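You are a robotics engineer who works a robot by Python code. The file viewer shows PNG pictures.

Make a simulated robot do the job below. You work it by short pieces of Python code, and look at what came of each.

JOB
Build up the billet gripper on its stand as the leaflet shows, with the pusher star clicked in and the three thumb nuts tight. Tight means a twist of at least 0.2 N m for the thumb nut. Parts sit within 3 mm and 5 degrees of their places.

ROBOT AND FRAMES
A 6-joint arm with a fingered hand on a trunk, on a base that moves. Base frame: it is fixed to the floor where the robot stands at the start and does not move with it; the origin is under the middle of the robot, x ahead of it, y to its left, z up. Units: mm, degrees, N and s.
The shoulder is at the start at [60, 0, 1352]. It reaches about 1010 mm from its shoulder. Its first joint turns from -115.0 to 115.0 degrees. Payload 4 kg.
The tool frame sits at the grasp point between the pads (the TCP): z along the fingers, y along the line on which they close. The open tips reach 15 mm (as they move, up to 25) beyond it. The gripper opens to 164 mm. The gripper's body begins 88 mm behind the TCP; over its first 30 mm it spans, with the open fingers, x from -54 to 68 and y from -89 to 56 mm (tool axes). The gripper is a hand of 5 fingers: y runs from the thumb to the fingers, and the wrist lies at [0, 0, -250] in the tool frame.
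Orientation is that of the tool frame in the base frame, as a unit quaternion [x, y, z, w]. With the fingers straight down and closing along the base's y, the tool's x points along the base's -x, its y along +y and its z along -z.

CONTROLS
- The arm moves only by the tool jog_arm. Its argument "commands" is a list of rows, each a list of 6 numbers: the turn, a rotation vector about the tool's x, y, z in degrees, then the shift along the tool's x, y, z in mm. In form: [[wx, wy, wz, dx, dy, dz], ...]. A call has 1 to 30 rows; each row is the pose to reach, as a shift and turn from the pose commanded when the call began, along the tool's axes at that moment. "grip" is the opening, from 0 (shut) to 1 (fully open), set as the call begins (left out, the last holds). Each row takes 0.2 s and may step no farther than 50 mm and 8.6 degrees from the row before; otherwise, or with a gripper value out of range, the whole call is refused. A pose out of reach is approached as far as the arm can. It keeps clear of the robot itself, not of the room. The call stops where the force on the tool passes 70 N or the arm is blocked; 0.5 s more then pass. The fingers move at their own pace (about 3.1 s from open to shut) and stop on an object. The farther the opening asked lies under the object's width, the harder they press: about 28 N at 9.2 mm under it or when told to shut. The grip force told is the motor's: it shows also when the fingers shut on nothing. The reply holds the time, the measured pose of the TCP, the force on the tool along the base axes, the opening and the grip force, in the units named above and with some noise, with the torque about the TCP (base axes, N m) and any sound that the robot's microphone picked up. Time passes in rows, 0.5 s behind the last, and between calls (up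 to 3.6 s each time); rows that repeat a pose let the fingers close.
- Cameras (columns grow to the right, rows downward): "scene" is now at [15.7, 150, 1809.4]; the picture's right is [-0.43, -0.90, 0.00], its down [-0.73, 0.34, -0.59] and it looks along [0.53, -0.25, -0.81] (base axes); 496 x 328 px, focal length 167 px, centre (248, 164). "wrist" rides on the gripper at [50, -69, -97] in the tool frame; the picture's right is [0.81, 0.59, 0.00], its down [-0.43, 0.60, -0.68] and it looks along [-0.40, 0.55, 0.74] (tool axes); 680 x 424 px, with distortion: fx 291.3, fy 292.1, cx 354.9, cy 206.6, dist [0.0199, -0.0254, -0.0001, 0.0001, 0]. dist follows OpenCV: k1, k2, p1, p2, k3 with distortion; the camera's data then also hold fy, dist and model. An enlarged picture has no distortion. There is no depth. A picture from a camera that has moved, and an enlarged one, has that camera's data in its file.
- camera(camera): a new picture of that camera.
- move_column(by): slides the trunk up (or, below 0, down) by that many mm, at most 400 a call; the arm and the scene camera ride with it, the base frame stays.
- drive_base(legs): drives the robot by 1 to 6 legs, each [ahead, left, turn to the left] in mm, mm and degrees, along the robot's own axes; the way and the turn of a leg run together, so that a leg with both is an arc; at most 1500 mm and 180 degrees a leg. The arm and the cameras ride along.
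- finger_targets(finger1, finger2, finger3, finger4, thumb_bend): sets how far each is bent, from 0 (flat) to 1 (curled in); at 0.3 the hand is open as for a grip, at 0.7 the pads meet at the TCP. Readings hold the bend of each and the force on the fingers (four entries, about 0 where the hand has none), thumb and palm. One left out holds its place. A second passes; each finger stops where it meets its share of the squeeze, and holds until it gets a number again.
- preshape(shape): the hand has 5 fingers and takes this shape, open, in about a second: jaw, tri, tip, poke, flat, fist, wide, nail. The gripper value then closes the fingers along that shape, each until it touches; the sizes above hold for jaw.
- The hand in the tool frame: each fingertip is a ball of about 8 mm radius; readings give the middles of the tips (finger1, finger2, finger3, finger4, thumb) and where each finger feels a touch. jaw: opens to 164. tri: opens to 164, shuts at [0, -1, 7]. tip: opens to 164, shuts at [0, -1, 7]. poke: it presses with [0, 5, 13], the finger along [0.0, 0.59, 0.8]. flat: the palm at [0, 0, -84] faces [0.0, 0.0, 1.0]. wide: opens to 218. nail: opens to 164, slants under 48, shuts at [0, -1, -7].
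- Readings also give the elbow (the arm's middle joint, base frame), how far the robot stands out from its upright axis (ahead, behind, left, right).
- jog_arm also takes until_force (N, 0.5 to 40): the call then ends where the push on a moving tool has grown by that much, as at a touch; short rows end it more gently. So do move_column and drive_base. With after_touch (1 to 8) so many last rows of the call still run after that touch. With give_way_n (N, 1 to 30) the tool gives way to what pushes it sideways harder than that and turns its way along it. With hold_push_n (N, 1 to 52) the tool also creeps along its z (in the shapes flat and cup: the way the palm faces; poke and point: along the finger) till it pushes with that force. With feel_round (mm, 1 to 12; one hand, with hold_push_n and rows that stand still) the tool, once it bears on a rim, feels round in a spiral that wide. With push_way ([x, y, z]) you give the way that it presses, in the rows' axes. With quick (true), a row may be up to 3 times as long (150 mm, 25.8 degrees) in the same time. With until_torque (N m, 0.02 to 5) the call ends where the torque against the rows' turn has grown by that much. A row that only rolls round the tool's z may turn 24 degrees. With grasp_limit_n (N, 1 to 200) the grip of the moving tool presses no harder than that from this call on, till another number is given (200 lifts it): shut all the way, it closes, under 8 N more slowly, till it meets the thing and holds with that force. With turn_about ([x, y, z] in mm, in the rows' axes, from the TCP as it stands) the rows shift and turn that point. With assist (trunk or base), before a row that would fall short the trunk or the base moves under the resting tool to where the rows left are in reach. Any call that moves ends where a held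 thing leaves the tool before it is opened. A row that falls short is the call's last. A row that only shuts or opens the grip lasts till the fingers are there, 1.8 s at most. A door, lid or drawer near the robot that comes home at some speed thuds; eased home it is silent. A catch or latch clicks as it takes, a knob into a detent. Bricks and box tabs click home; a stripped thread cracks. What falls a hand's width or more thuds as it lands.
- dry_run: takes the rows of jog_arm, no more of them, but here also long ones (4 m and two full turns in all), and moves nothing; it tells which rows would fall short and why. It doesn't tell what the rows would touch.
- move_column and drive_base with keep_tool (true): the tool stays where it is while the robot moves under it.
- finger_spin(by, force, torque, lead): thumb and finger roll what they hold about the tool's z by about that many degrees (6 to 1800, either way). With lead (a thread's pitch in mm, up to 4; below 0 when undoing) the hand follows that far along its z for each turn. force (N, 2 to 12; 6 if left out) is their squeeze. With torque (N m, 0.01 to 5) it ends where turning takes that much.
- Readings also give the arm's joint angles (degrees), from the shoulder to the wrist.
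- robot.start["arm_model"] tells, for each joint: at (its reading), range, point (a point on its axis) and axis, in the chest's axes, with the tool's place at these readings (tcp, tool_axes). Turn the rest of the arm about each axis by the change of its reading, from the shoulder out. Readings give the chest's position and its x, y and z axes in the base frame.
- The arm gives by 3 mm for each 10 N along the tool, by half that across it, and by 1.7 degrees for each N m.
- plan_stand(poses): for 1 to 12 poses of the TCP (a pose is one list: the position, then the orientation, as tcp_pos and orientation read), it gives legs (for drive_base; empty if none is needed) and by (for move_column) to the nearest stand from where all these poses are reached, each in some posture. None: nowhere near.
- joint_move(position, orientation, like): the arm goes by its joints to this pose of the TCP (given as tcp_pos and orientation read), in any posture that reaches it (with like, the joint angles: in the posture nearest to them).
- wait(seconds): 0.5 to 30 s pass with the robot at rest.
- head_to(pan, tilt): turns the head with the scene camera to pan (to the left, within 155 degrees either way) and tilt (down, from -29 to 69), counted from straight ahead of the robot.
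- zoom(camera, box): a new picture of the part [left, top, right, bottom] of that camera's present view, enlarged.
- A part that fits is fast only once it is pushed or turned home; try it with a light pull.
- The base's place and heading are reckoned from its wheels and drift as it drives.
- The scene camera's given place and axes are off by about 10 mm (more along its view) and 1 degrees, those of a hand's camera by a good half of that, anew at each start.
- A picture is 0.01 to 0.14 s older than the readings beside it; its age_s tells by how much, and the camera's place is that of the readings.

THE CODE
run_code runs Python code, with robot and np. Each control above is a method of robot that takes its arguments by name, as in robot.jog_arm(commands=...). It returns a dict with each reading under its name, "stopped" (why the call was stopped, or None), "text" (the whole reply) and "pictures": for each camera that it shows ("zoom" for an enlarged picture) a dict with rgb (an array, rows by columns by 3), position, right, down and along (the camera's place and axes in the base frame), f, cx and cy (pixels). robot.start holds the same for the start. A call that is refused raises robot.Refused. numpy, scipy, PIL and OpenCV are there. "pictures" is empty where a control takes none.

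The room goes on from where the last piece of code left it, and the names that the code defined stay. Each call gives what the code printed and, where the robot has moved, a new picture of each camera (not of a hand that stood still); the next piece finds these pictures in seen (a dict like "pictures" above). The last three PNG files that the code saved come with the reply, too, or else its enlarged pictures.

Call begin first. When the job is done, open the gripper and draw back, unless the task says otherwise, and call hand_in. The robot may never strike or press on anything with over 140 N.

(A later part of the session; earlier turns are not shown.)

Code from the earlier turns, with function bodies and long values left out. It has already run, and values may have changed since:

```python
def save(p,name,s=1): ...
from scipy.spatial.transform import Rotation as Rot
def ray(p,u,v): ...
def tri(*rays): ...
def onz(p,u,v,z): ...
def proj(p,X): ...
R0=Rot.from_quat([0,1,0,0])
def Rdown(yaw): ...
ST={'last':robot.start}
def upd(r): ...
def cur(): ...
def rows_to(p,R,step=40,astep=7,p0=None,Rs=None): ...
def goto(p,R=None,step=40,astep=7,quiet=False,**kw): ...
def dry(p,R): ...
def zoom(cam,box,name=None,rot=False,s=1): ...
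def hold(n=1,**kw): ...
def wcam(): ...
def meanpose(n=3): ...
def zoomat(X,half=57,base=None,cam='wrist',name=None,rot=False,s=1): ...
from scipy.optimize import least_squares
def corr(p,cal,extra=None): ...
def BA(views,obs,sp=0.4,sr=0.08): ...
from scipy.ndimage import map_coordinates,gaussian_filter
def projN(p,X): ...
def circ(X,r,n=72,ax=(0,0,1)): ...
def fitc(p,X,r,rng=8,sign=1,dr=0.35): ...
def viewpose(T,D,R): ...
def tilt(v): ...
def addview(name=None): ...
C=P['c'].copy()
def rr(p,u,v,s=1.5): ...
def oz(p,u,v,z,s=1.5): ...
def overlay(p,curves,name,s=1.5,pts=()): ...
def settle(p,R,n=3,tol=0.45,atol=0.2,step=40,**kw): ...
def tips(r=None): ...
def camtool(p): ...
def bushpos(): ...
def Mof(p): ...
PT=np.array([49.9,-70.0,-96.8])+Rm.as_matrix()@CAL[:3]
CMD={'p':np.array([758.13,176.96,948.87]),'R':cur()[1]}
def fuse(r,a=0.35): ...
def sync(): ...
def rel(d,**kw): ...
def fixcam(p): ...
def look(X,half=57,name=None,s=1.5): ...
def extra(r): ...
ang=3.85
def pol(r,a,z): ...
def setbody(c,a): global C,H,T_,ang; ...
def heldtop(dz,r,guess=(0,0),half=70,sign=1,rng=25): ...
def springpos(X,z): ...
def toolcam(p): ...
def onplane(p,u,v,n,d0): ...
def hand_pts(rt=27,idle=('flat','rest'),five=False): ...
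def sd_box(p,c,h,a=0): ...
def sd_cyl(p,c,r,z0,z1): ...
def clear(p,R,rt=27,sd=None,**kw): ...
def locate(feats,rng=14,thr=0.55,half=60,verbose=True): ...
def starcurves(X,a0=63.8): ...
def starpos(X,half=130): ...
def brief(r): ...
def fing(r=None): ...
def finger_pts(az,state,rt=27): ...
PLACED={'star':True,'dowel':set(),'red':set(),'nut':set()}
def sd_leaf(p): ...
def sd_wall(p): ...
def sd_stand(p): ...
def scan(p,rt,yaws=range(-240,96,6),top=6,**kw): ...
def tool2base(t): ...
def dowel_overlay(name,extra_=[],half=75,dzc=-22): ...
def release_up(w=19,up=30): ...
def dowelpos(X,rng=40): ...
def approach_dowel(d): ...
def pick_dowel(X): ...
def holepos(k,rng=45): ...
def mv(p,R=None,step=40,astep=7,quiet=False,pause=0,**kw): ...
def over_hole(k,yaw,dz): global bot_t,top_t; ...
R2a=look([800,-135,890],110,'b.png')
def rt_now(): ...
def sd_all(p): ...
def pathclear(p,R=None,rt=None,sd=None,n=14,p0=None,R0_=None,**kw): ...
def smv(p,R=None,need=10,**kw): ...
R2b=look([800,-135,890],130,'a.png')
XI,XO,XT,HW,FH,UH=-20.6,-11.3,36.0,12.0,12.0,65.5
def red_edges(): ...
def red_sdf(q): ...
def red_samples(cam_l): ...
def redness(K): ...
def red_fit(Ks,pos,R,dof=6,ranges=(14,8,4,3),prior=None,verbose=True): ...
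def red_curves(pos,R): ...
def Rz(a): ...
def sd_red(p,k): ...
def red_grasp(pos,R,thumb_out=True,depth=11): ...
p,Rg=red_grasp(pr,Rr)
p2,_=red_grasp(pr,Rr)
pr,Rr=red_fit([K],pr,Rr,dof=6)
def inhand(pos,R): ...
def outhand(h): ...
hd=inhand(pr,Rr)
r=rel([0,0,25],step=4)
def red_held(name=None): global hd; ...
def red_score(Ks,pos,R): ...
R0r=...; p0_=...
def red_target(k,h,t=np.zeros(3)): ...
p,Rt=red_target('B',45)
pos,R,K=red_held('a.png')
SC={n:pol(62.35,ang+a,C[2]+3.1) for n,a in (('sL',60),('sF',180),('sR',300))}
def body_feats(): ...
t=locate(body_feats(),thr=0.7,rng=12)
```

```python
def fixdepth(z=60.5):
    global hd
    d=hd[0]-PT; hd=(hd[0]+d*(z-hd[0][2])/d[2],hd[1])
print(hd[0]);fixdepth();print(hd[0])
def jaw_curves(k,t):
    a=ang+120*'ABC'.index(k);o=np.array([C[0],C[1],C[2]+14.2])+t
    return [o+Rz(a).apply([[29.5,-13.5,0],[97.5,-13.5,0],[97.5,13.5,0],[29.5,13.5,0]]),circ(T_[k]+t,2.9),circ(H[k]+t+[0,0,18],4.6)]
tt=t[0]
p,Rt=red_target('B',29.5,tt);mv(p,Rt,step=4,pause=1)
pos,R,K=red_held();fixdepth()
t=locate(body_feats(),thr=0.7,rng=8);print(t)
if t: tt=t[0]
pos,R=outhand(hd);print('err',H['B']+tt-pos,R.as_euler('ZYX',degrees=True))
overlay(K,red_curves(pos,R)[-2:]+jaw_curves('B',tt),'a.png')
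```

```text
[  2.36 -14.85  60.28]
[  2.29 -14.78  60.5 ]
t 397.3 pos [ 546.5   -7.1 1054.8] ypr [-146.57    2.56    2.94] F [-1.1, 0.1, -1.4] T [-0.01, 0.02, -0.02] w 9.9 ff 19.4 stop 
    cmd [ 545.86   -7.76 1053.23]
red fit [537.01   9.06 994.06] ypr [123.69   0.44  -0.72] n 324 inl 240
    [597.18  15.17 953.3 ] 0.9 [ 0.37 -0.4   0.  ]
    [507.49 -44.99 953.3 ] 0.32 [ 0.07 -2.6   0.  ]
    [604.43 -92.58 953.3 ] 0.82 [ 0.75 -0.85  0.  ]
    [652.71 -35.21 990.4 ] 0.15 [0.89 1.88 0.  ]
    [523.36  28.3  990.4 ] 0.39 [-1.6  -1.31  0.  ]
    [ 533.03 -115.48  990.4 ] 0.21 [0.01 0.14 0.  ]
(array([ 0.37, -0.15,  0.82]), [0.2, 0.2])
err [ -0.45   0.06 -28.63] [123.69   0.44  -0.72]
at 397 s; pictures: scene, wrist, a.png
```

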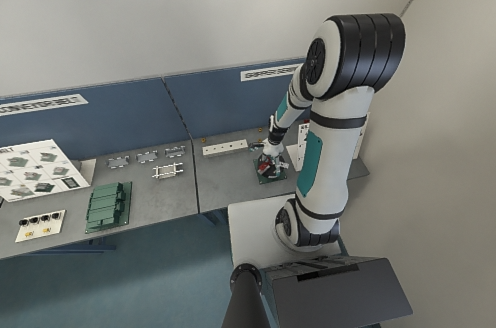

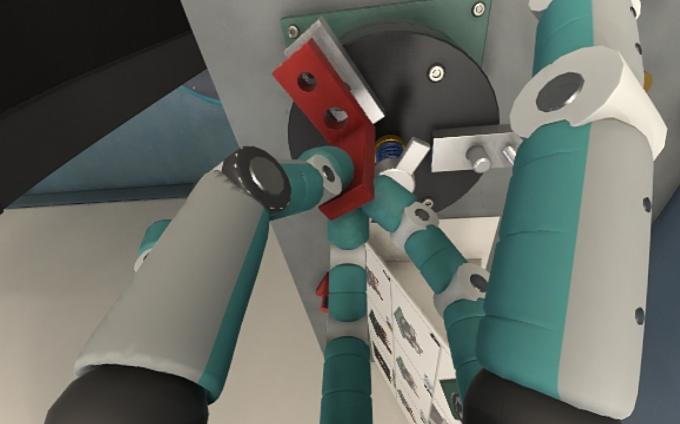

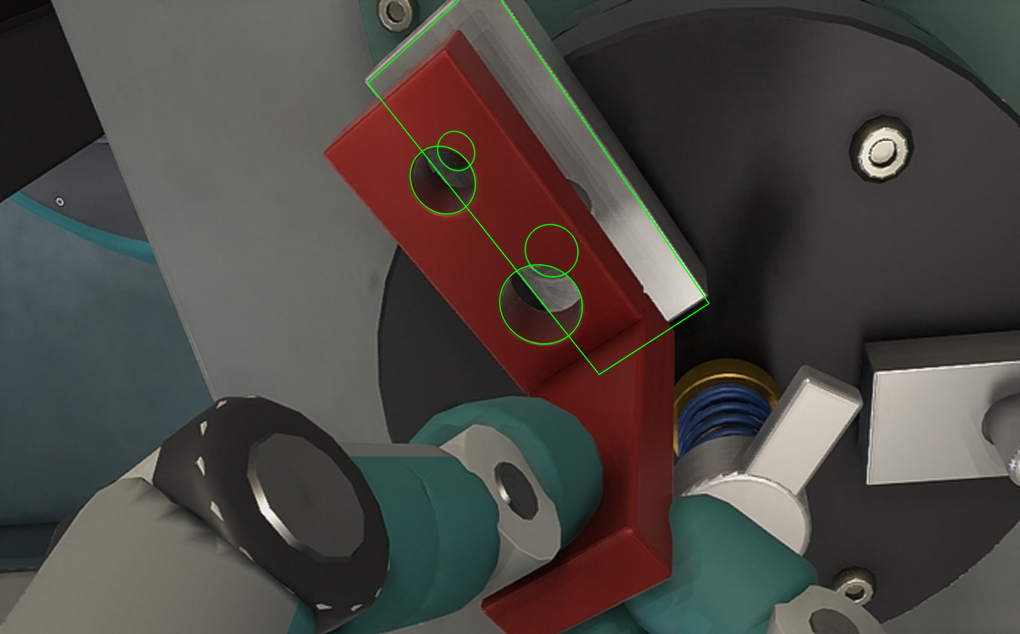

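```python
rel([-0.5,0,0],pause=1,quiet=True)
r=rel([0,0,-15],step=1,until_force=4); fing()
pos,R,K=red_held('a.png');print(pos)
if not r['stopped']:
    r=rel([0,0,-16],step=1,until_force=4); fing()
    pos,R,K=red_held('b.png');print(pos)
```

```text
t 401.5 pos [ 546.4   -7.7 1037.8] ypr [-146.57    2.56    2.94] F [-0.9, -0.5, -1.4] T [0.01, -0.01, 0.01] w 9.9 ff 20.5 stop 
    cmd [ 545.75   -7.65 1038.13]
   tips [[96.4, -31.9, 2.1], [8.6, 10.3, 4.7], [-7.6, 10.0, 6.5], [-90.8, -29.9, 5.2], [0.3, -9.6, 6.7]] ff [0.0, 10.7, 12.0, 0.1, 22.5, 0.0] touch [None, [7.8, 4.5, 6.2], [-9.2, 4.4, 6.7], None, [-0.1, -5.7, 6.2]]
red fit [537.12   9.67 979.72] ypr [123.61   0.33  -1.14] n 318 inl 251
[537.12   9.67 979.72]
t 405.5 pos [ 546.3   -8.5 1024.7] ypr [-146.57    2.56    2.94] F [0.5, -0.1, -0.2] T [0.02, 0.01, 0.01] w 9.7 ff 20.3 stop stopped in row 16: the force on the tool changed by as much as was ask
    cmd [ 545.75   -7.65 1024.13]
   tips [[96.4, -31.9, 2.1], [7.5, 10.3, 6.1], [-7.6, 10.0, 6.5], [-90.8, -29.9, 5.2], [0.3, -9.6, 6.7]] ff [0.0, 10.2, 12.6, 0.1, 22.8, 0.1] touch [None, [8.2, 5.1, 5.8], [-7.3, 4.6, 6.7], None, [0.0, -6.2, 6.4]]
red fit [536.54   9.45 965.97] ypr [123.11   0.27   0.02] n 310 inl 225
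[536.54   9.45 965.97]
at 405 s; pictures: scene, wrist, a.png, b.png
```

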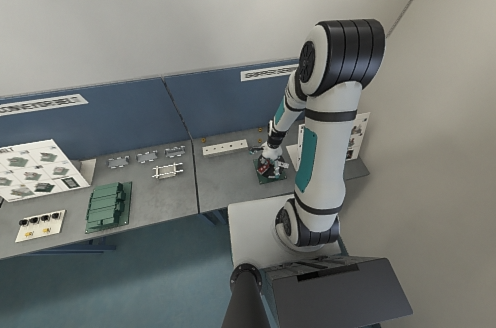

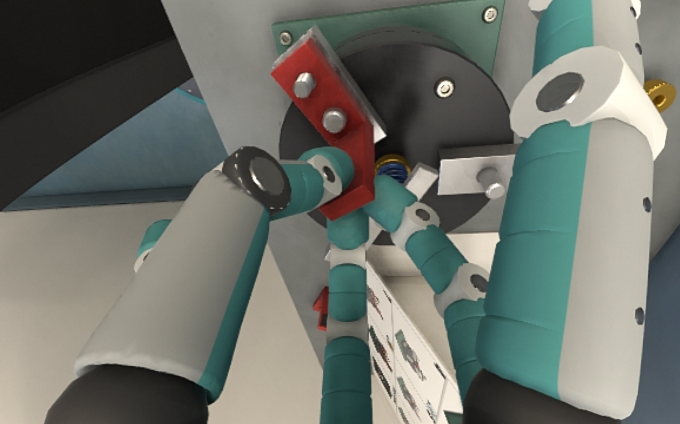

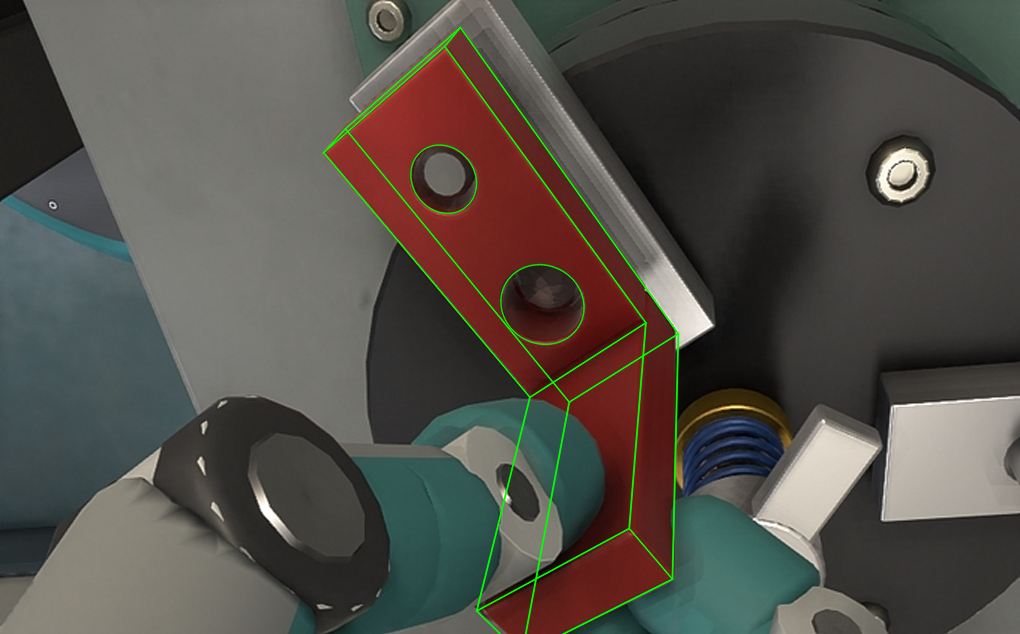

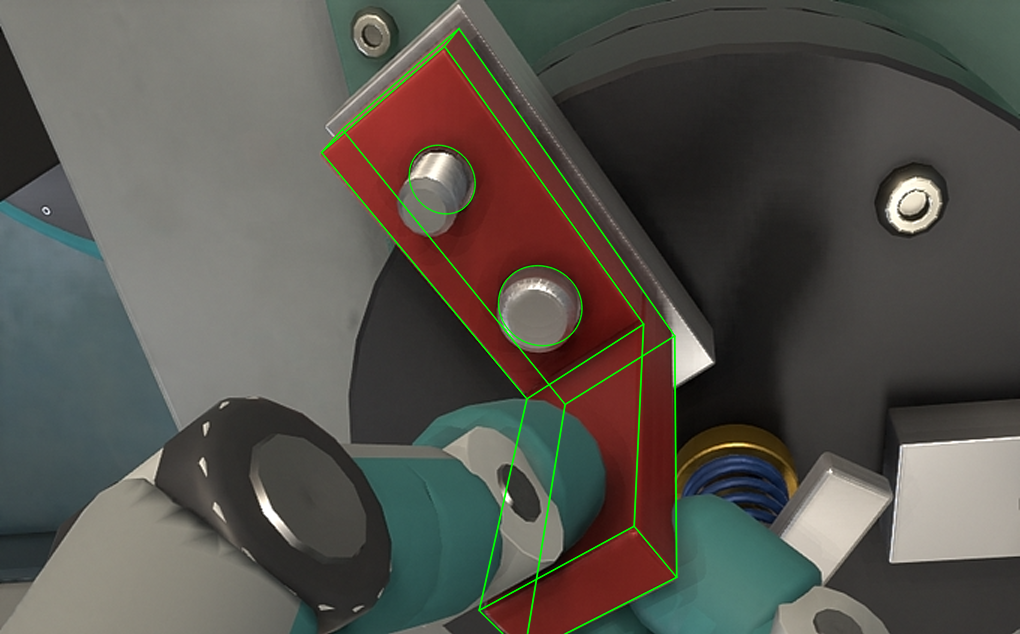

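```python
def seat_release(k):
    r=rel([0,0,-2.5],step=0.6,until_force=6)
    rel([0,0,0.7],quiet=True)
    r=hold(4,grip=28/164); brief(r)
    r=rel([0,0,28],step=4,until_force=4,quiet=True)
    PLACED['red'].add(k)
    rel([0,0,25],quiet=True,pause=1)
    K=look(H[k]+[0,0,20],140)
    pos,R=red_fit([K],H[k],Rz(ang+120*'ABC'.index(k)),dof=6)
    overlay(K,red_curves(pos,R),'a.png')
seat_release('B')
smv([480,-100,1100],Rdown(-140))
smv([450,-260,1030],Rdown(-125),pause=2)
R1a=look([484,-345,880],130,'b.png')
```

```text
t 407.5 pos [ 546.6   -8.8 1024.7] ypr [-146.57    2.56    2.94] F [0.2, -0.9, 1.2] T [-0.03, -0.04, -0.04] w 9.7 ff 19.5 stop stopped in row 5: the force on the tool changed by as much as was aske
    cmd [ 545.75   -7.65 1023.13]
t 410.7 pos [ 544.4   -7.2 1024.5] ypr [-146.57    2.56    2.94] F [0.13, 0.15, 0.55] T [-0.02, 0.01, 0.06] w 27.9 ff 0.0 stop 
red fit [537.54   9.7  966.68] ypr [122.6    0.82   0.6 ] n 352 inl 313
t 414.6 pos [ 478.1 -102.2 1099.3] ypr [-140.23   -0.1     0.4 ] F [0.0, 0.2, -0.4] T [-0.05, 0.01, -0.01] w 27.9 ff 0.1 stop 
    cmd [ 478.63 -101.59 1099.49]
t 417.0 pos [ 450.9 -259.4 1033.9] ypr [-124.97    0.41   -0.21] F [0.09, -0.31, -0.02] T [-0.02, 0.04, 0.02] w 27.9 ff 0.1 stop 
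    cmd [ 450.67 -259.55 1032.93]
at 417 s; pictures: scene, wrist, a.png, b.png
```

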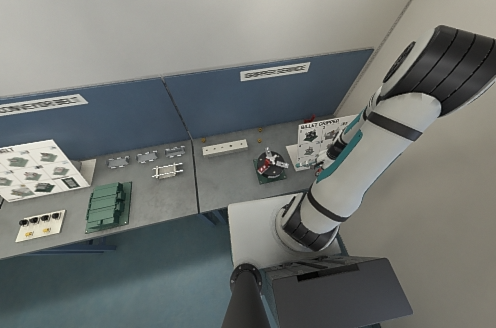

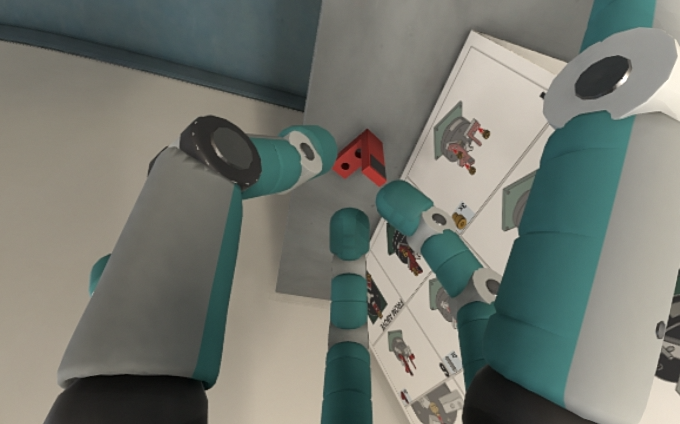

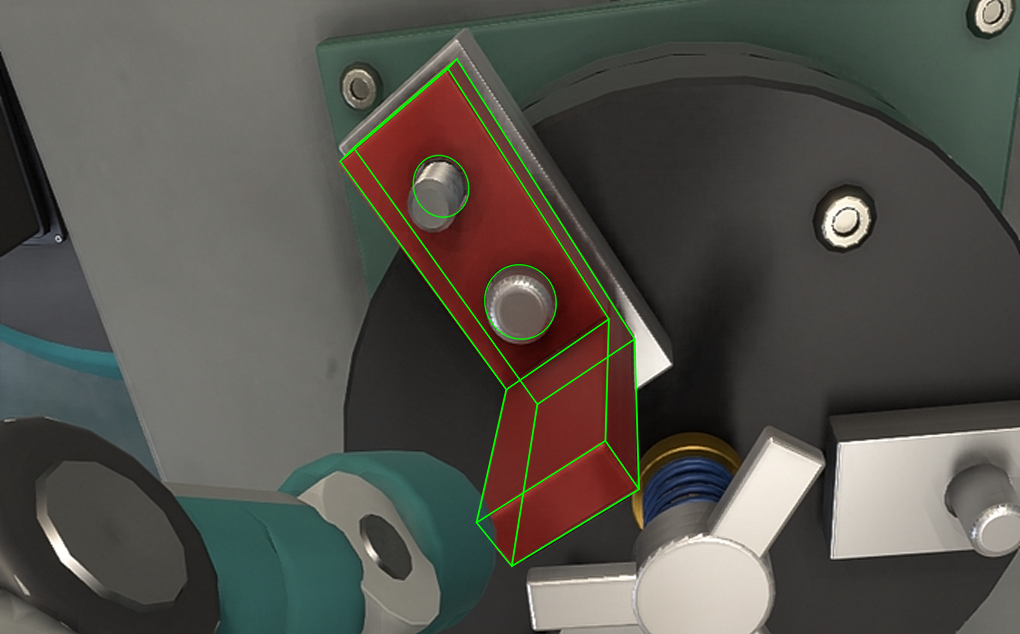

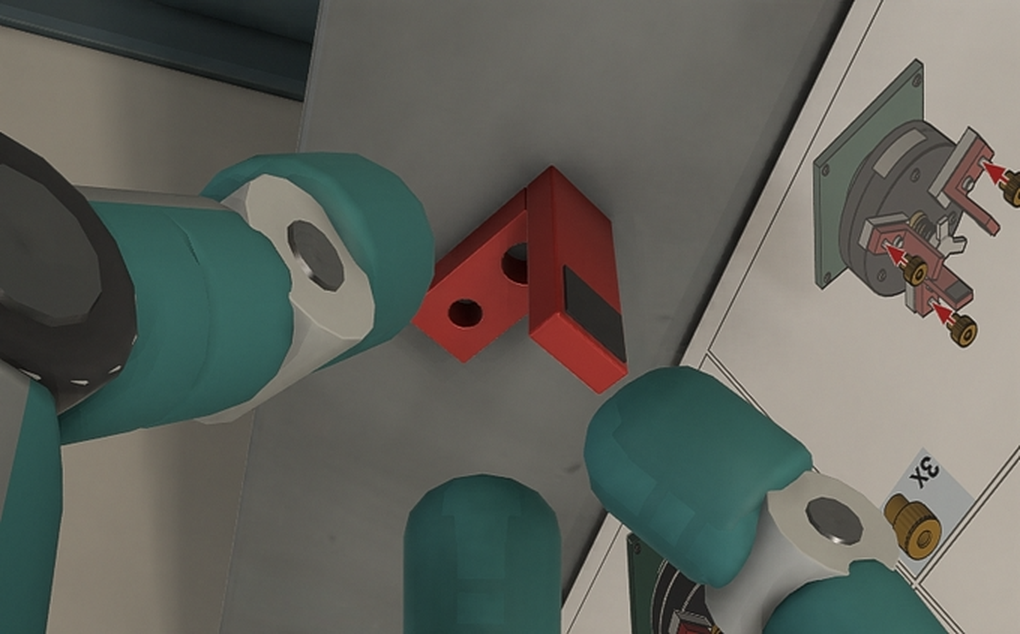

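```python
HW,XT,XI,XO,UH,FH=11.88,35.88,-20.5,-11.35,65.3,11.9;RE=red_edges()
hs=oz(R1a,465,313,873.2);hb=oz(R1a,523,263,873.2);a=np.degrees(np.arctan2(*(hs-hb)[[1,0]]));print(hs,hb,a)
pr,Rr=red_fit([R1a],[hb[0],hb[1],861.3],Rz(a),dof=4)
p,Rg=red_grasp(pr,Rr);print(p,(Rg*R0.inv()).as_euler('zyx',degrees=True),clear(p,Rg,25,sd=sd_all))
print(robot.dry_run(commands=rows_to([p[0],p[1],1000],Rg,40,7))['text'])
hold(2,grip=34/164)
smv([p[0]-10,p[1],1010],Rg)
smv([p[0],p[1],965],Rg,step=15,pause=1)
K=look(pr+Rr.apply([5,0,25]),150)
pr,Rr=red_fit([K],pr,Rr,dof=4,ranges=(24,14,8,3))
overlay(K,red_curves(pr,Rr),'a.png')
print(ST['last']['joint angles'])
```

```text
[ 473.74 -352.57  873.2 ] [ 483.19 -332.35  873.2 ] -115.05532582340837
red fit [ 484.96 -334.57  857.76] ypr [-117.03    0.      0.  ] n 296 inl 265
[ 492.92 -318.99  919.06] [-27.03   0.    -0.  ] (-4.7, 'f4')
every row is in reach
fingertips at the last pose, as now bent (base frame): [[378.0, -299.0, 1008.0], [491.0, -296.0, 992.0], [514.0, -308.0, 992.0], [579.0, -401.0, 1010.0], [484.0, -337.0, 991.0]]
t 420.9 pos [ 483.4 -317.7 1009.2] ypr [-26.82  -0.05   0.22] F [-0.4, -0.6, 0.2] T [-0.01, -0.01, -0.03] w 33.5 ff 0.1 stop 
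    cmd [ 483.28 -318.02 1009.4 ]
t 422.2 pos [ 493.9 -319.8  963.8] ypr [-27.29   0.05  -0.22] F [0.5, -0.9, 0.2] T [-0.01, -0.04, 0.04] w 33.5 ff 0.1 stop 
    cmd [ 493.29 -319.3   964.54]
red fit [ 483.22 -333.7   860.99] ypr [-116.6    0.     0. ] n 352 inl 305
[46.0, 43.0, 0.0, 117.6, -0.7, 19.1, -108.1]
at 422 s; pictures: scene, wrist, a.png
```

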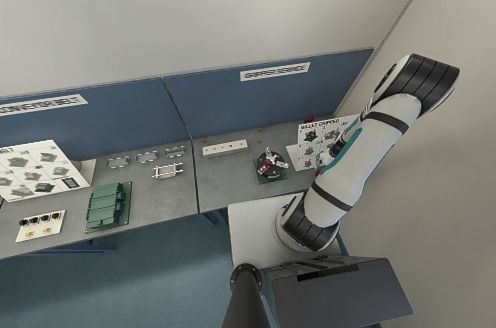

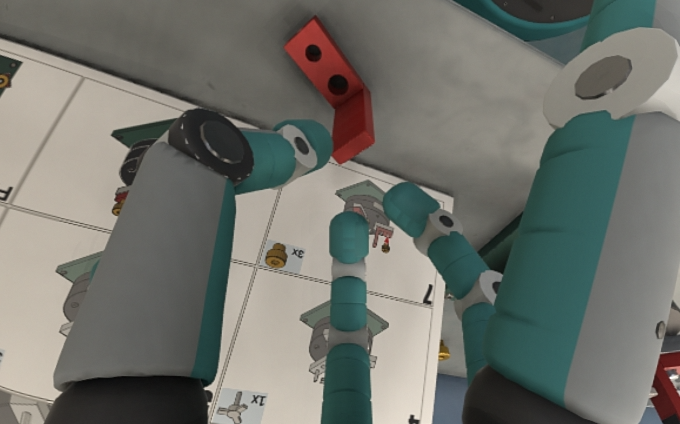

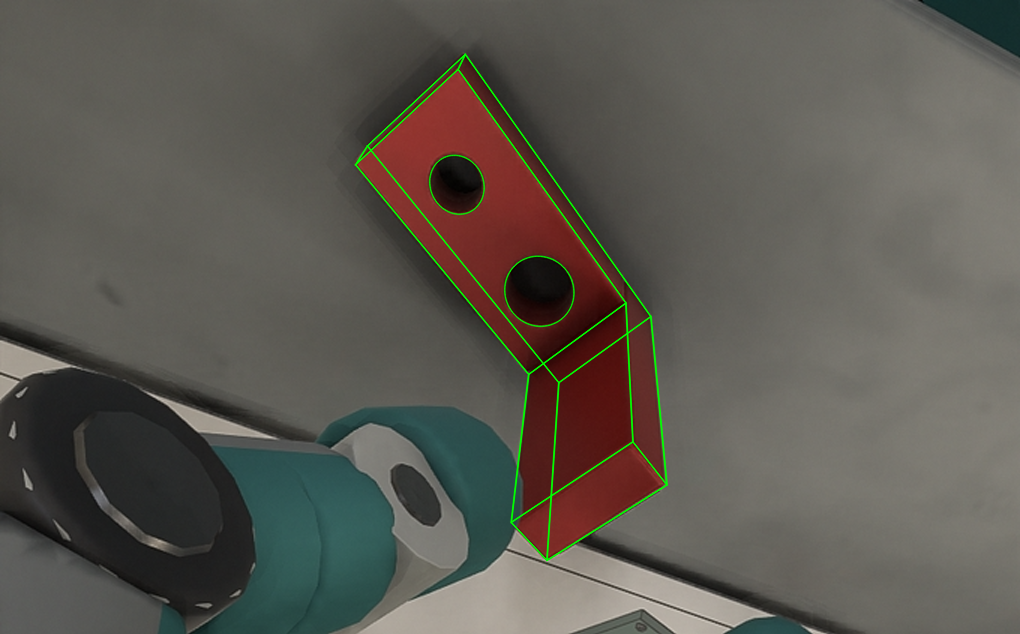

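```python
def tilted(p,Rg,deg):
    R2=Rg*Rot.from_rotvec([0,deg,0],degrees=True)
    return p+Rg.apply([0,0,7])-R2.apply([0,0,7]),R2
p,Rg=red_grasp(pr,Rr,depth=10)
for dg in (-6,-9,-12): print(dg,clear(*tilted(p,Rg,dg),25,sd=sd_all))
pg,Rg2=tilted(p,Rg,-9)
smv([pg[0],pg[1],955],Rg2,step=10,need=6,pause=1)
K=look(pr+Rr.apply([5,0,25]),150); pr,Rr=red_fit([K],pr,Rr,dof=4)
p,Rg=red_grasp(pr,Rr,depth=10);pg,Rg2=tilted(p,Rg,-9)
smv(pg,Rg2,step=4,need=5,until_force=2.5,pause=1)
K=look(pr+Rr.apply([5,0,25]),150); pr,Rr=red_fit([K],pr,Rr,dof=4); p2,_=tilted(*red_grasp(pr,Rr,depth=10),-9); print('err',p2-CMD['p'])
overlay(K,red_curves(pr,Rr),'a.png')
```

```text
-6 (5.9, 'f4')
-9 (10.0, 'f4')
-12 (14.2, 'f4')
t 423.2 pos [ 490.9 -316.9  956.8] ypr [-26.52  -8.43  -4.23] F [0.4, -0.5, -0.3] T [-0.01, 0.01, 0.0] w 33.5 ff 0.1 stop 
    cmd [ 490.33 -317.35  955.57]
red fit [ 483.49 -335.22  859.59] ypr [-116.53    0.      0.  ] n 358 inl 296
t 425.4 pos [ 490.6 -318.5  922.3] ypr [-27.07  -7.99  -4.05] F [0.5, 0.0, -0.5] T [0.01, 0.0, -0.01] w 33.5 ff 0.1 stop 
    cmd [ 490.42 -318.88  921.97]
red fit [ 482.92 -334.85  860.37] ypr [-116.53    0.      0.  ] n 348 inl 274
err [-0.66  0.18  0.61]
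at 425 s; pictures: scene, wrist, a.png
```

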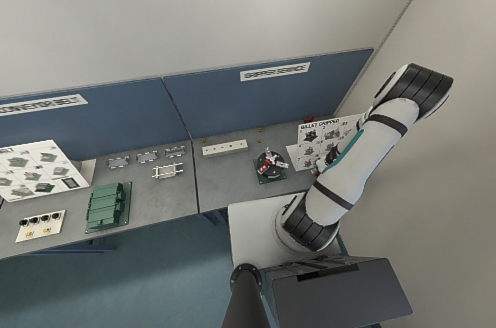

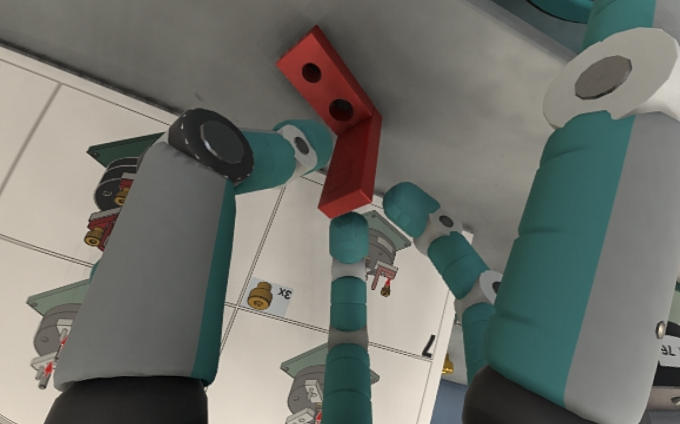

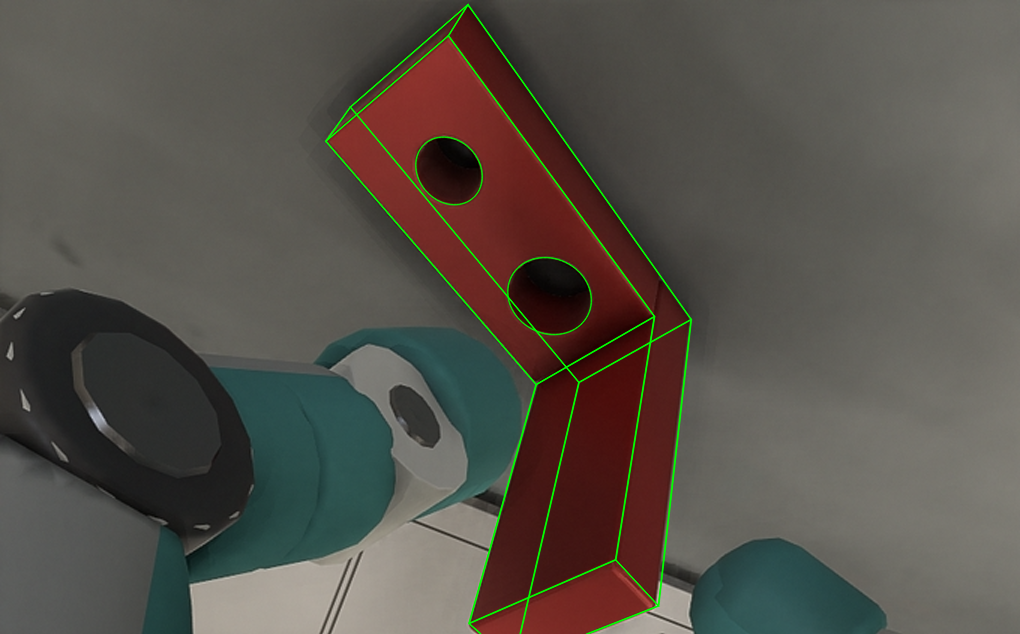

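```python
r=hold(6,grip=0,grasp_limit_n=20); brief(r); fing()
hd=inhand(pr,Rr)
r=rel([-4,0,25],step=4); fing()
pos,R,K=red_held();print(hd[0])
mv([470,-310,1000],step=15,quiet=True)
smv([470,-280,1100],step=20,quiet=True)
k='C'
p,Rt=red_target(k,72);print(p,clear(*red_target(k,0),14,sd=sd_all))
smv([490,-130,1100],step=25,quiet=True)
smv(p,Rt,step=20,astep=5)
pos,R,K=red_held();print(hd[0])
p,Rt=red_target(k,42);smv(p,Rt,step=8,pause=1)
pos,R,K=red_held('a.png');print(hd[0])
PS={n:C+Rz(ang).apply([sx*71,sy*71,-75.5]) for n,sx,sy in (('pFL',-1,1),('pFR',-1,-1),('pBL',1,1),('pBR',1,-1))}
t=locate([(SC[n],2.2,0) for n in SC],thr=0.7,rng=12);print(t)
tt=t[0] if t else np.zeros(3)
overlay(K,red_curves(pos,R)[-2:]+jaw_curves(k,tt),'b.png')
```

```text
t 427.9 pos [ 490.6 -318.5  922.3] ypr [-27.07  -7.99  -4.05] F [0.1, -0.04, 0.26] T [0.02, 0.0, -0.01] w 6.7 ff 19.9 stop 
   tips [[92.3, -29.6, 3.0], [7.2, 11.2, 5.9], [-6.1, 9.6, 6.9], [-93.9, -30.0, 3.5], [-0.2, -11.7, 7.0]] ff [0.0, 10.9, 13.3, 0.1, 19.6, 0.1] touch [None, [5.1, 5.4, 6.2], [-5.2, 6.5, 6.6], None, [-0.1, -5.7, 7.2]]
t 429.6 pos [ 487.4 -318.9  945.9] ypr [-27.08  -8.11  -4.08] F [-0.4, 0.0, -0.1] T [-0.03, 0.02, 0.0] w 6.7 ff 19.9 stop 
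    cmd [ 486.71 -318.89  946.65]
   tips [[90.7, -28.8, 4.9], [7.2, 11.2, 5.9], [-6.1, 9.6, 6.9], [-90.3, -29.1, 5.0], [-0.2, -11.7, 7.0]] ff [0.0, 10.4, 13.3, 0.0, 19.9, 0.0] touch [None, [5.9, 6.2, 6.2], [-5.0, 4.5, 7.1], None, [-0.1, -6.1, 7.3]]
red fit [ 478.02 -333.46  885.38] ypr [-117.      1.08   -1.79] n 319 inl 272
[ 10.84 -16.97  60.3 ]
[ 550.45  -78.26 1097.34] (17.0, 'f2')
t 436.7 pos [ 551.   -77.9 1099.2] ypr [-26.51  -9.42  -6.12] F [-0.4, -0.5, -0.9] T [-0.01, 0.0, 0.02] w 6.1 ff 20.3 stop 
    cmd [ 550.79  -78.04 1098.48]
red fit [ 543.94  -94.86 1037.3 ] ypr [-116.63    0.28    0.43] n 319 inl 268
[ 10.66 -16.72  60.66]
t 438.0 pos [ 552.4  -78.  1068.7] ypr [-26.1   -8.9   -5.84] F [0.2, -0.5, -1.3] T [0.01, -0.04, 0.02] w 6.1 ff 19.7 stop 
    cmd [ 551.07  -77.93 1067.89]
red fit [ 543.72  -94.64 1006.63] ypr [-116.2     0.14   -0.18] n 316 inl 271
[ 10.66 -16.79  60.75]
    [597.18  15.17 953.3 ] 0.91 [-1.12 -1.34  0.  ]
    [507.49 -44.99 953.3 ] 0.88 [-0.83 -1.47  0.  ]
    [604.43 -92.58 953.3 ] 0.74 [-0.97 -1.21  0.  ]
(array([-0.79, -1.22, -0.35]), [0.1, 0.1, 0.1])
at 438 s; pictures: scene, wrist, a.png, b.png
```

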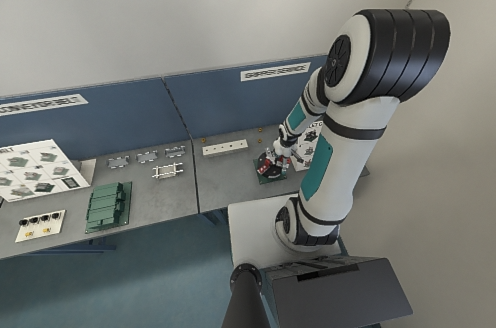

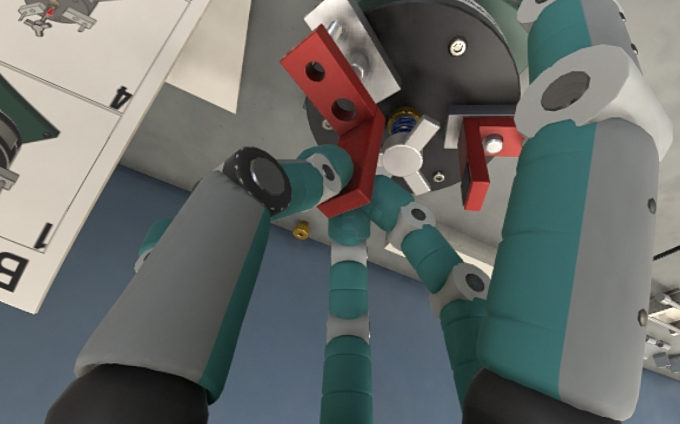

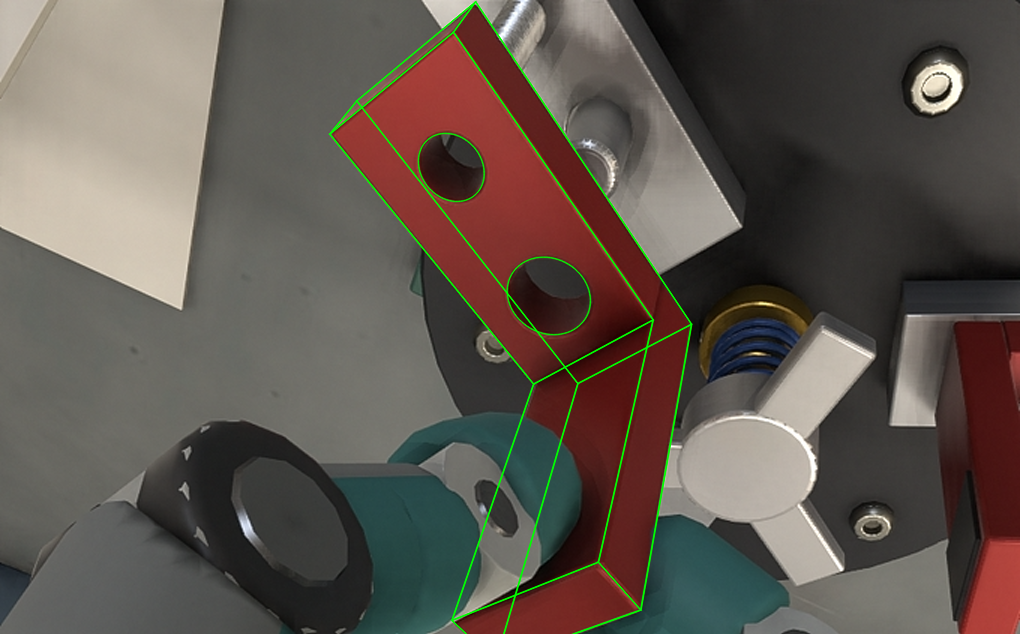

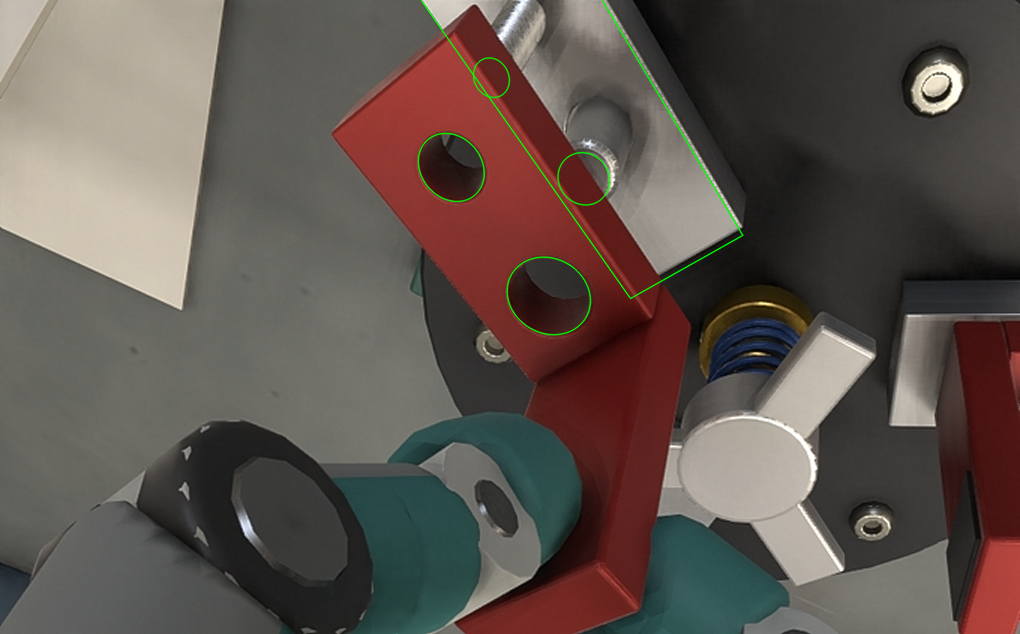

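```python
def red_insert(k,tt):
    p,Rt=red_target(k,29.5,tt);mv(p,Rt,step=4,pause=1)
    pos,R,K=red_held()
    t=locate([(SC[n],2.2,0) for n in SC],thr=0.7,rng=10);print(t)
    if t and len(t[1])>=2 and abs(t[0][2])<2: tt=t[0]
    e=H[k]+tt-pos;print('err',e)
    if np.linalg.norm(e[:2])>0.4: rel([e[0],e[1],0],pause=1,quiet=True)
    r=rel([0,0,-15],step=1,until_force=4)
    pos,R,K=red_held('a.png')
    if not r['stopped']:
        r=rel([0,0,-17],step=1,until_force=4); fing()
        pos,R,K=red_held('b.png')
    return pos
pos=red_insert('C',tt)
```

```text
t 439.4 pos [ 550.7  -81.  1055.6] ypr [-26.1   -8.9   -5.84] F [0.4, 0.2, -0.8] T [-0.01, -0.02, -0.01] w 7.1 ff 20.3 stop 
    cmd [ 549.88  -79.6  1054.98]
red fit [542.66 -95.57 993.62] ypr [-116.55    1.36   -0.37] n 305 inl 271
    [597.18  15.17 953.3 ] 0.94 [-0.08  0.39  0.  ]
    [507.49 -44.99 953.3 ] 0.88 [-0.3   0.02  0.  ]
    [604.43 -92.58 953.3 ] 0.87 [-0.29  0.12  0.  ]
(array([-0.4 ,  0.06,  0.28]), [0.1, 0.1, 0.1])
err [  0.11   0.79 -28.93]
t 443.8 pos [ 550.4  -78.6 1041.4] ypr [-26.1   -8.9   -5.84] F [0.4, -0.4, 0.4] T [0.02, 0.0, 0.01] w 6.9 ff 20.1 stop 
    cmd [ 550.22  -79.1  1040.44]
red fit [542.77 -95.33 979.52] ypr [-116.33    1.12   -0.48] n 318 inl 282
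t 447.8 pos [ 550.5  -78.7 1024.5] ypr [-26.11  -8.99  -5.98] F [-0.3, 0.1, 0.6] T [0.01, 0.03, 0.0] w 7.0 ff 20.6 stop stopped in row 17: the force on the tool changed by as much as was ask
    cmd [ 550.22  -79.1  1024.5 ]
   tips [[90.7, -28.8, 4.9], [7.4, 9.0, 5.2], [-6.2, 8.3, 7.1], [-90.3, -29.1, 5.0], [-0.2, -11.7, 7.0]] ff [0.0, 11.3, 14.9, 0.0, 23.4, 0.1] touch [None, [5.6, 4.6, 6.4], [-5.7, 5.0, 7.0], None, [0.4, -7.4, 7.0]]
red fit [542.18 -96.   964.02] ypr [-116.47    0.11   -0.7 ] n 301 inl 266
at 448 s; pictures: scene, wrist, a.png, b.png
```

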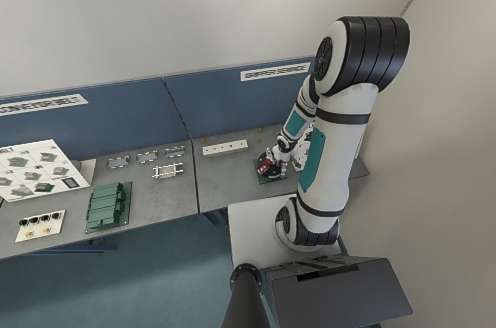

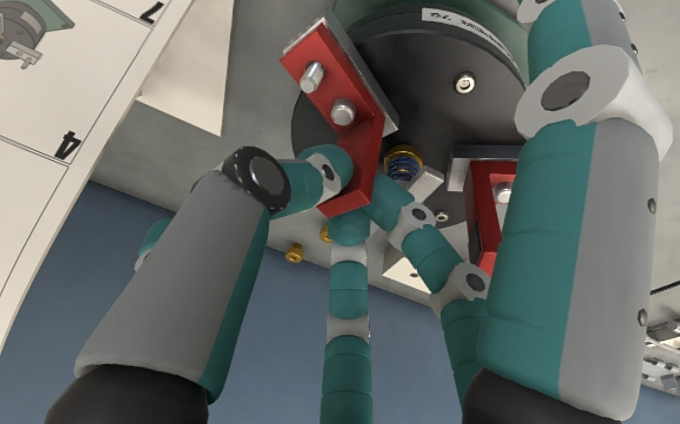

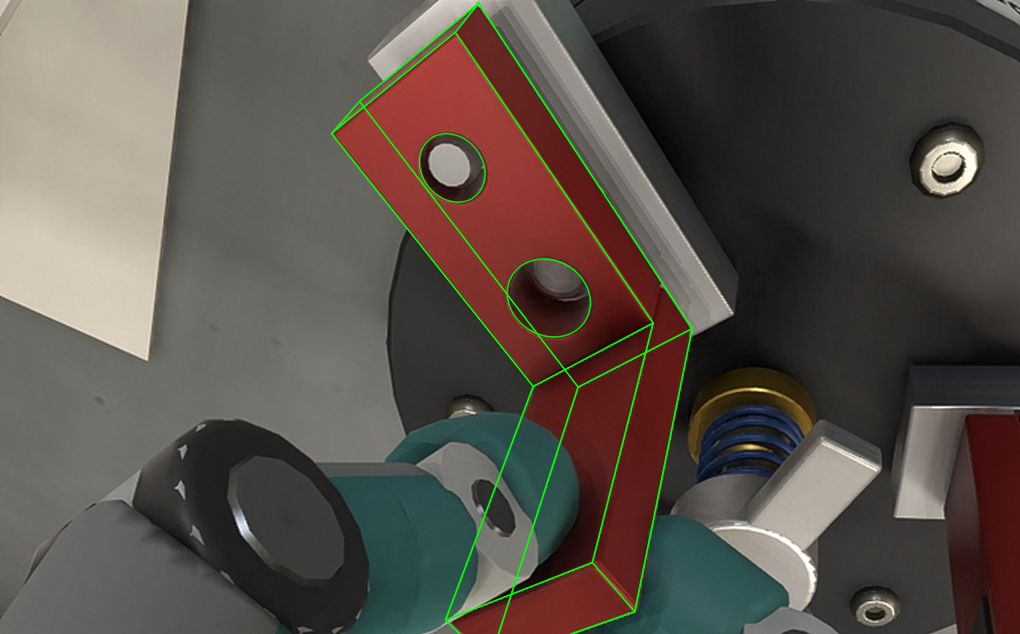

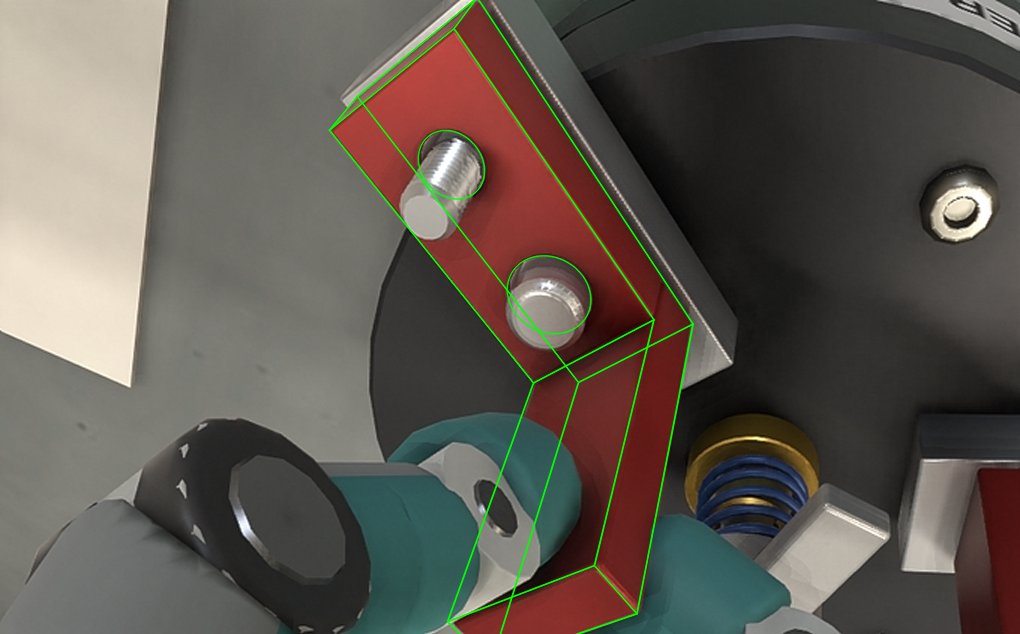

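```python
seat_release('C')
smv([600,0,1120],Rdown(-60))
AM=robot.start['arm_model'];JI=[0,1,3,4,5,6]
def fk(q,chest):
    Rm_=Rot.identity();tr=np.zeros(3);pts=[]
    for j,qq in zip(JI,q):
        pt=np.array(AM['point'][j]);ax=np.array(AM['axis'][j]);ax/=np.linalg.norm(ax)
        pts.append(Rm_.apply(pt)+tr)
        Rj=Rot.from_rotvec(ax*(qq-AM['at'][j]),degrees=True)
        tr=Rm_.apply(pt-Rj.apply(pt))+tr;Rm_=Rm_*Rj
    p=Rm_.apply(AM['tcp'])+tr;R=Rm_*Rot.from_matrix(np.array(AM['tool_axes']).T)
    return p+chest,R,np.array(pts)+chest
def ik(p,R,chest,q0=None):
    if q0 is None: q0=np.array(ST['last']['joint angles'])[JI]
    def res(q):
        a,b,_=fk(q,chest);return np.r_[a-p,(b*R.inv()).as_rotvec(degrees=True)*3]
    s=least_squares(res,q0);return s.x,np.linalg.norm(s.fun)
def armclear(p,R,chest,sd=None):
    q,e=ik(np.array(p,float),R,np.array(chest,float));_,_,pts=fk(q,np.array(chest,float))
    P_=np.vstack([np.linspace(pts[1],pts[2],8),np.linspace(pts[2],pts[3],4),np.linspace(pts[3],pts[4],12)])
    return q.round(0),round(e,1),round(float(((sd or sd_all)(P_)-55).min()),1)
ch=np.array(ST['last']['chest position']);print(fk(np.array(ST['last']['joint angles'])[JI],ch)[0],cur()[0])
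for ch_ in ([130,0,1351],[230,-60,1351],[230,-60,1440],[260,-100,1351],[260,-100,1420]):
    print(ch_,[armclear(p,Rdown(-100),ch_) for p in ([865,-316,887],[780,-276,887],[850,-400,922])])
```

```text
t 449.0 pos [ 550.4  -78.8 1024.6] ypr [-26.11  -8.99  -5.98] F [-0.1, 0.3, 2.0] T [0.01, 0.04, 0.01] w 6.5 ff 19.8 stop stopped in row 3: the force on the tool changed by as much as was aske
    cmd [ 550.22  -79.1  1024.5 ]
t 451.6 pos [ 549.6  -78.8 1025. ] ypr [-26.11  -8.99  -5.98] F [0.04, 0.0, 0.05] T [0.01, -0.01, 0.01] w 29.2 ff 0.0 stop 
red fit [542.83 -96.17 963.2 ] ypr [-115.7    -0.37   -0.84] n 337 inl 283
t 456.7 pos [ 599.8   -0.1 1118.1] ypr [-59.84   0.06  -0.1 ] F [-0.5, 0.4, -0.3] T [0.01, 0.01, 0.03] w 29.2 ff 0.0 stop 
    cmd [ 599.85   -0.07 1118.57]
[ 600.4     0.91 1119.6 ] [ 599.8   -0.1 1118.1]
[130, 0, 1351] [(array([ 25., 100.,  12.,  -0.,  66., -15.]), np.float64(9.1), 22.5), (array([ 25.,  75.,  63.,  -0.,  43., -15.]), np.float64(0.0), 26.5), (array([ 31.,  97.,  12.,  -0.,  66., -21.]), np.float64(18.8), 41.7)]
[230, -60, 1351] [(array([ 24.,  71.,  70.,  -0.,  39., -14.]), np.float64(0.0), 8.6), (array([ 24.,  61.,  93.,  -0.,  25., -14.]), np.float64(0.0), 36.1), (array([ 31.,  70.,  65.,  -0.,  44., -21.]), np.float64(0.0), 29.2)]
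[230, -60, 1440] [(array([ 24.,  85.,  58.,  -0.,  37., -14.]), np.float64(0.0), 8.6), (array([ 24.,  74.,  84.,  -0.,  22., -14.]), np.float64(0.0), 37.5), (array([ 31.,  83.,  55.,  -0.,  42., -21.]), np.float64(0.0), 29.2)]
[260, -100, 1351] [(array([ 22.,  66.,  82.,  -0.,  32., -12.]), np.float64(0.0), 8.6), (array([ 21.,  58., 102.,  -0.,  20., -11.]), np.float64(0.0), 38.1), (array([ 29.,  64.,  79.,  -0.,  37., -19.]), np.float64(0.0), 29.2)]
[260, -100, 1420] [(array([ 22.,  76.,  74.,  -0.,  30., -12.]), np.float64(0.0), 8.6), (array([ 21.,  68.,  95.,  -0.,  16., -11.]), np.float64(0.0), 38.6), (array([ 29.,  74.,  72.,  -0.,  34., -19.]), np.float64(0.0), 29.2)]
at 457 s; pictures: scene, wrist, a.png
```

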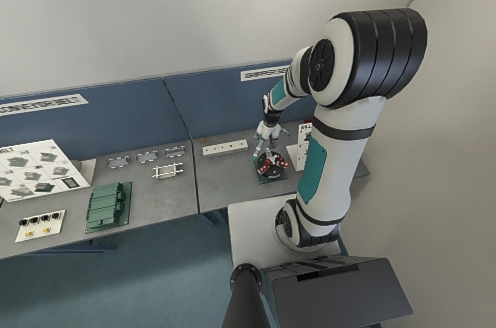

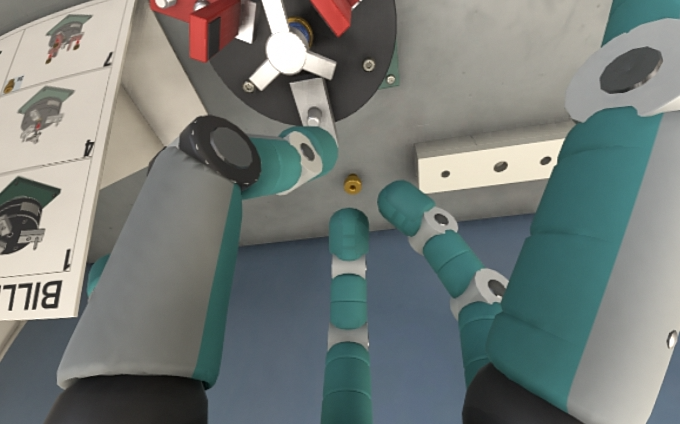

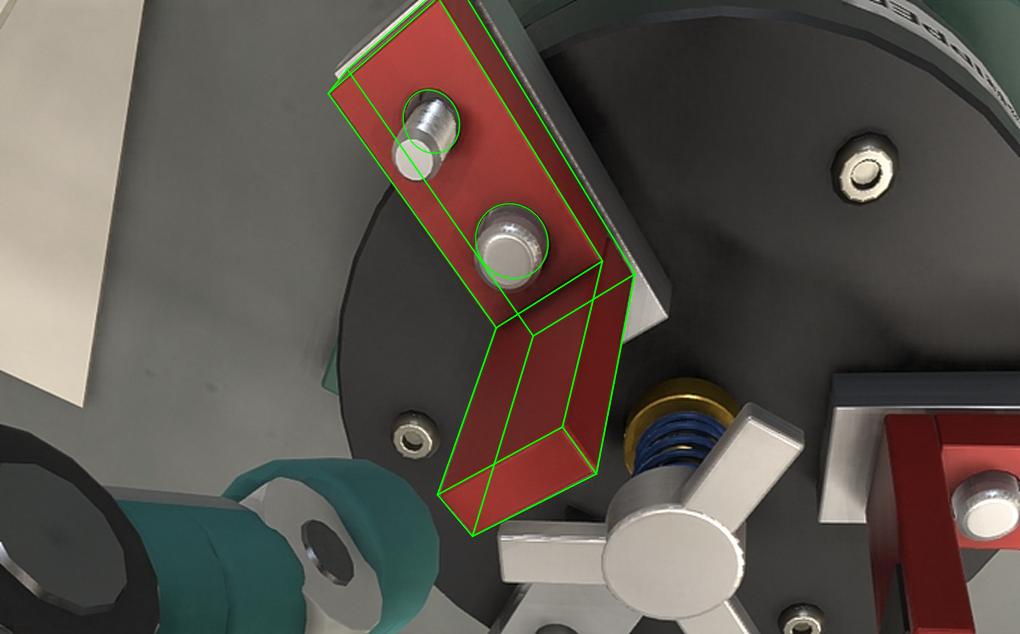

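```python
r=upd(robot.drive_base(legs=[[100,-60,0]],keep_tool=True)); brief(r); print(r['robot x, y, heading'],r['chest position']); sync()
smv([740,20,1100],Rdown(-109))
r=upd(robot.finger_targets(finger1=0.62,finger2=0.62,finger3=0.3,finger4=0.62,thumb_bend=0.62)); brief(r); fing(); print(r['bend'])
r=upd(robot.wait(seconds=2)); fing(); print(r['bend'])
r=rel([0,0,-10],pause=2); fing(); print(r['bend'],r['shape'])
```

```text
t 459.8 pos [ 597.2   -1.  1119.1] ypr [-59.84   0.06  -0.1 ] F [0.0, -0.1, 0.0] T [0.01, -0.04, -0.02] w 29.2 ff 0.1 stop 
[227.9, -57.7, -0.3] [227.6, -60.3, 1350.6]
t 461.8 pos [ 739.4   20.7 1100.1] ypr [-109.38    0.28   -0.2 ] F [-0.8, -0.2, -0.2] T [-0.01, 0.04, -0.01] w 29.1 ff 0.1 stop 
    cmd [ 739.55   20.52 1100.07]
t 463.1 pos [ 739.4   20.7 1100.6] ypr [-109.38    0.12   -0.23] F [0.13, -0.09, -0.22] T [-0.03, -0.01, -0.01] w 66.3 ff 0.1 stop 
   tips [[80.5, -26.9, 8.7], [14.1, 19.8, 6.1], [-33.8, 47.1, 11.8], [-79.3, -26.2, 9.6], [-0.6, -25.1, 6.4]] ff [0.0, 0.0, 0.1, 0.0, 0.1, 0.1] touch None
[0.32, 0.62, 0.45, 0.32, 0.61]
   tips [[25.0, -7.6, 8.2], [14.1, 19.8, 6.1], [-53.0, 73.0, 7.1], [-23.2, -8.4, 7.3], [-0.6, -25.1, 6.4]] ff [0.0, 0.0, 0.0, 0.0, 0.0, 0.1] touch None
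[0.61, 0.62, 0.3, 0.62, 0.61]
t 465.9 pos [ 740.2   19.3 1089.5] ypr [-109.38    0.12   -0.23] F [0.3, -0.05, -0.15] T [-0.01, -0.03, -0.02] w 13.7 ff 0.1 stop 
    cmd [ 739.71   20.23 1089.94]
   tips [[22.5, -8.2, 7.3], [14.1, 19.8, 6.1], [-53.0, 73.0, 7.1], [-23.2, -8.4, 7.3], [-0.6, -25.1, 6.4]] ff [0.0, 0.1, 0.0, 0.1, 0.1, 0.0] touch None
[0.62, 0.62, 0.3, 0.62, 0.61] fingers
at 466 s; pictures: scene, wrist
```

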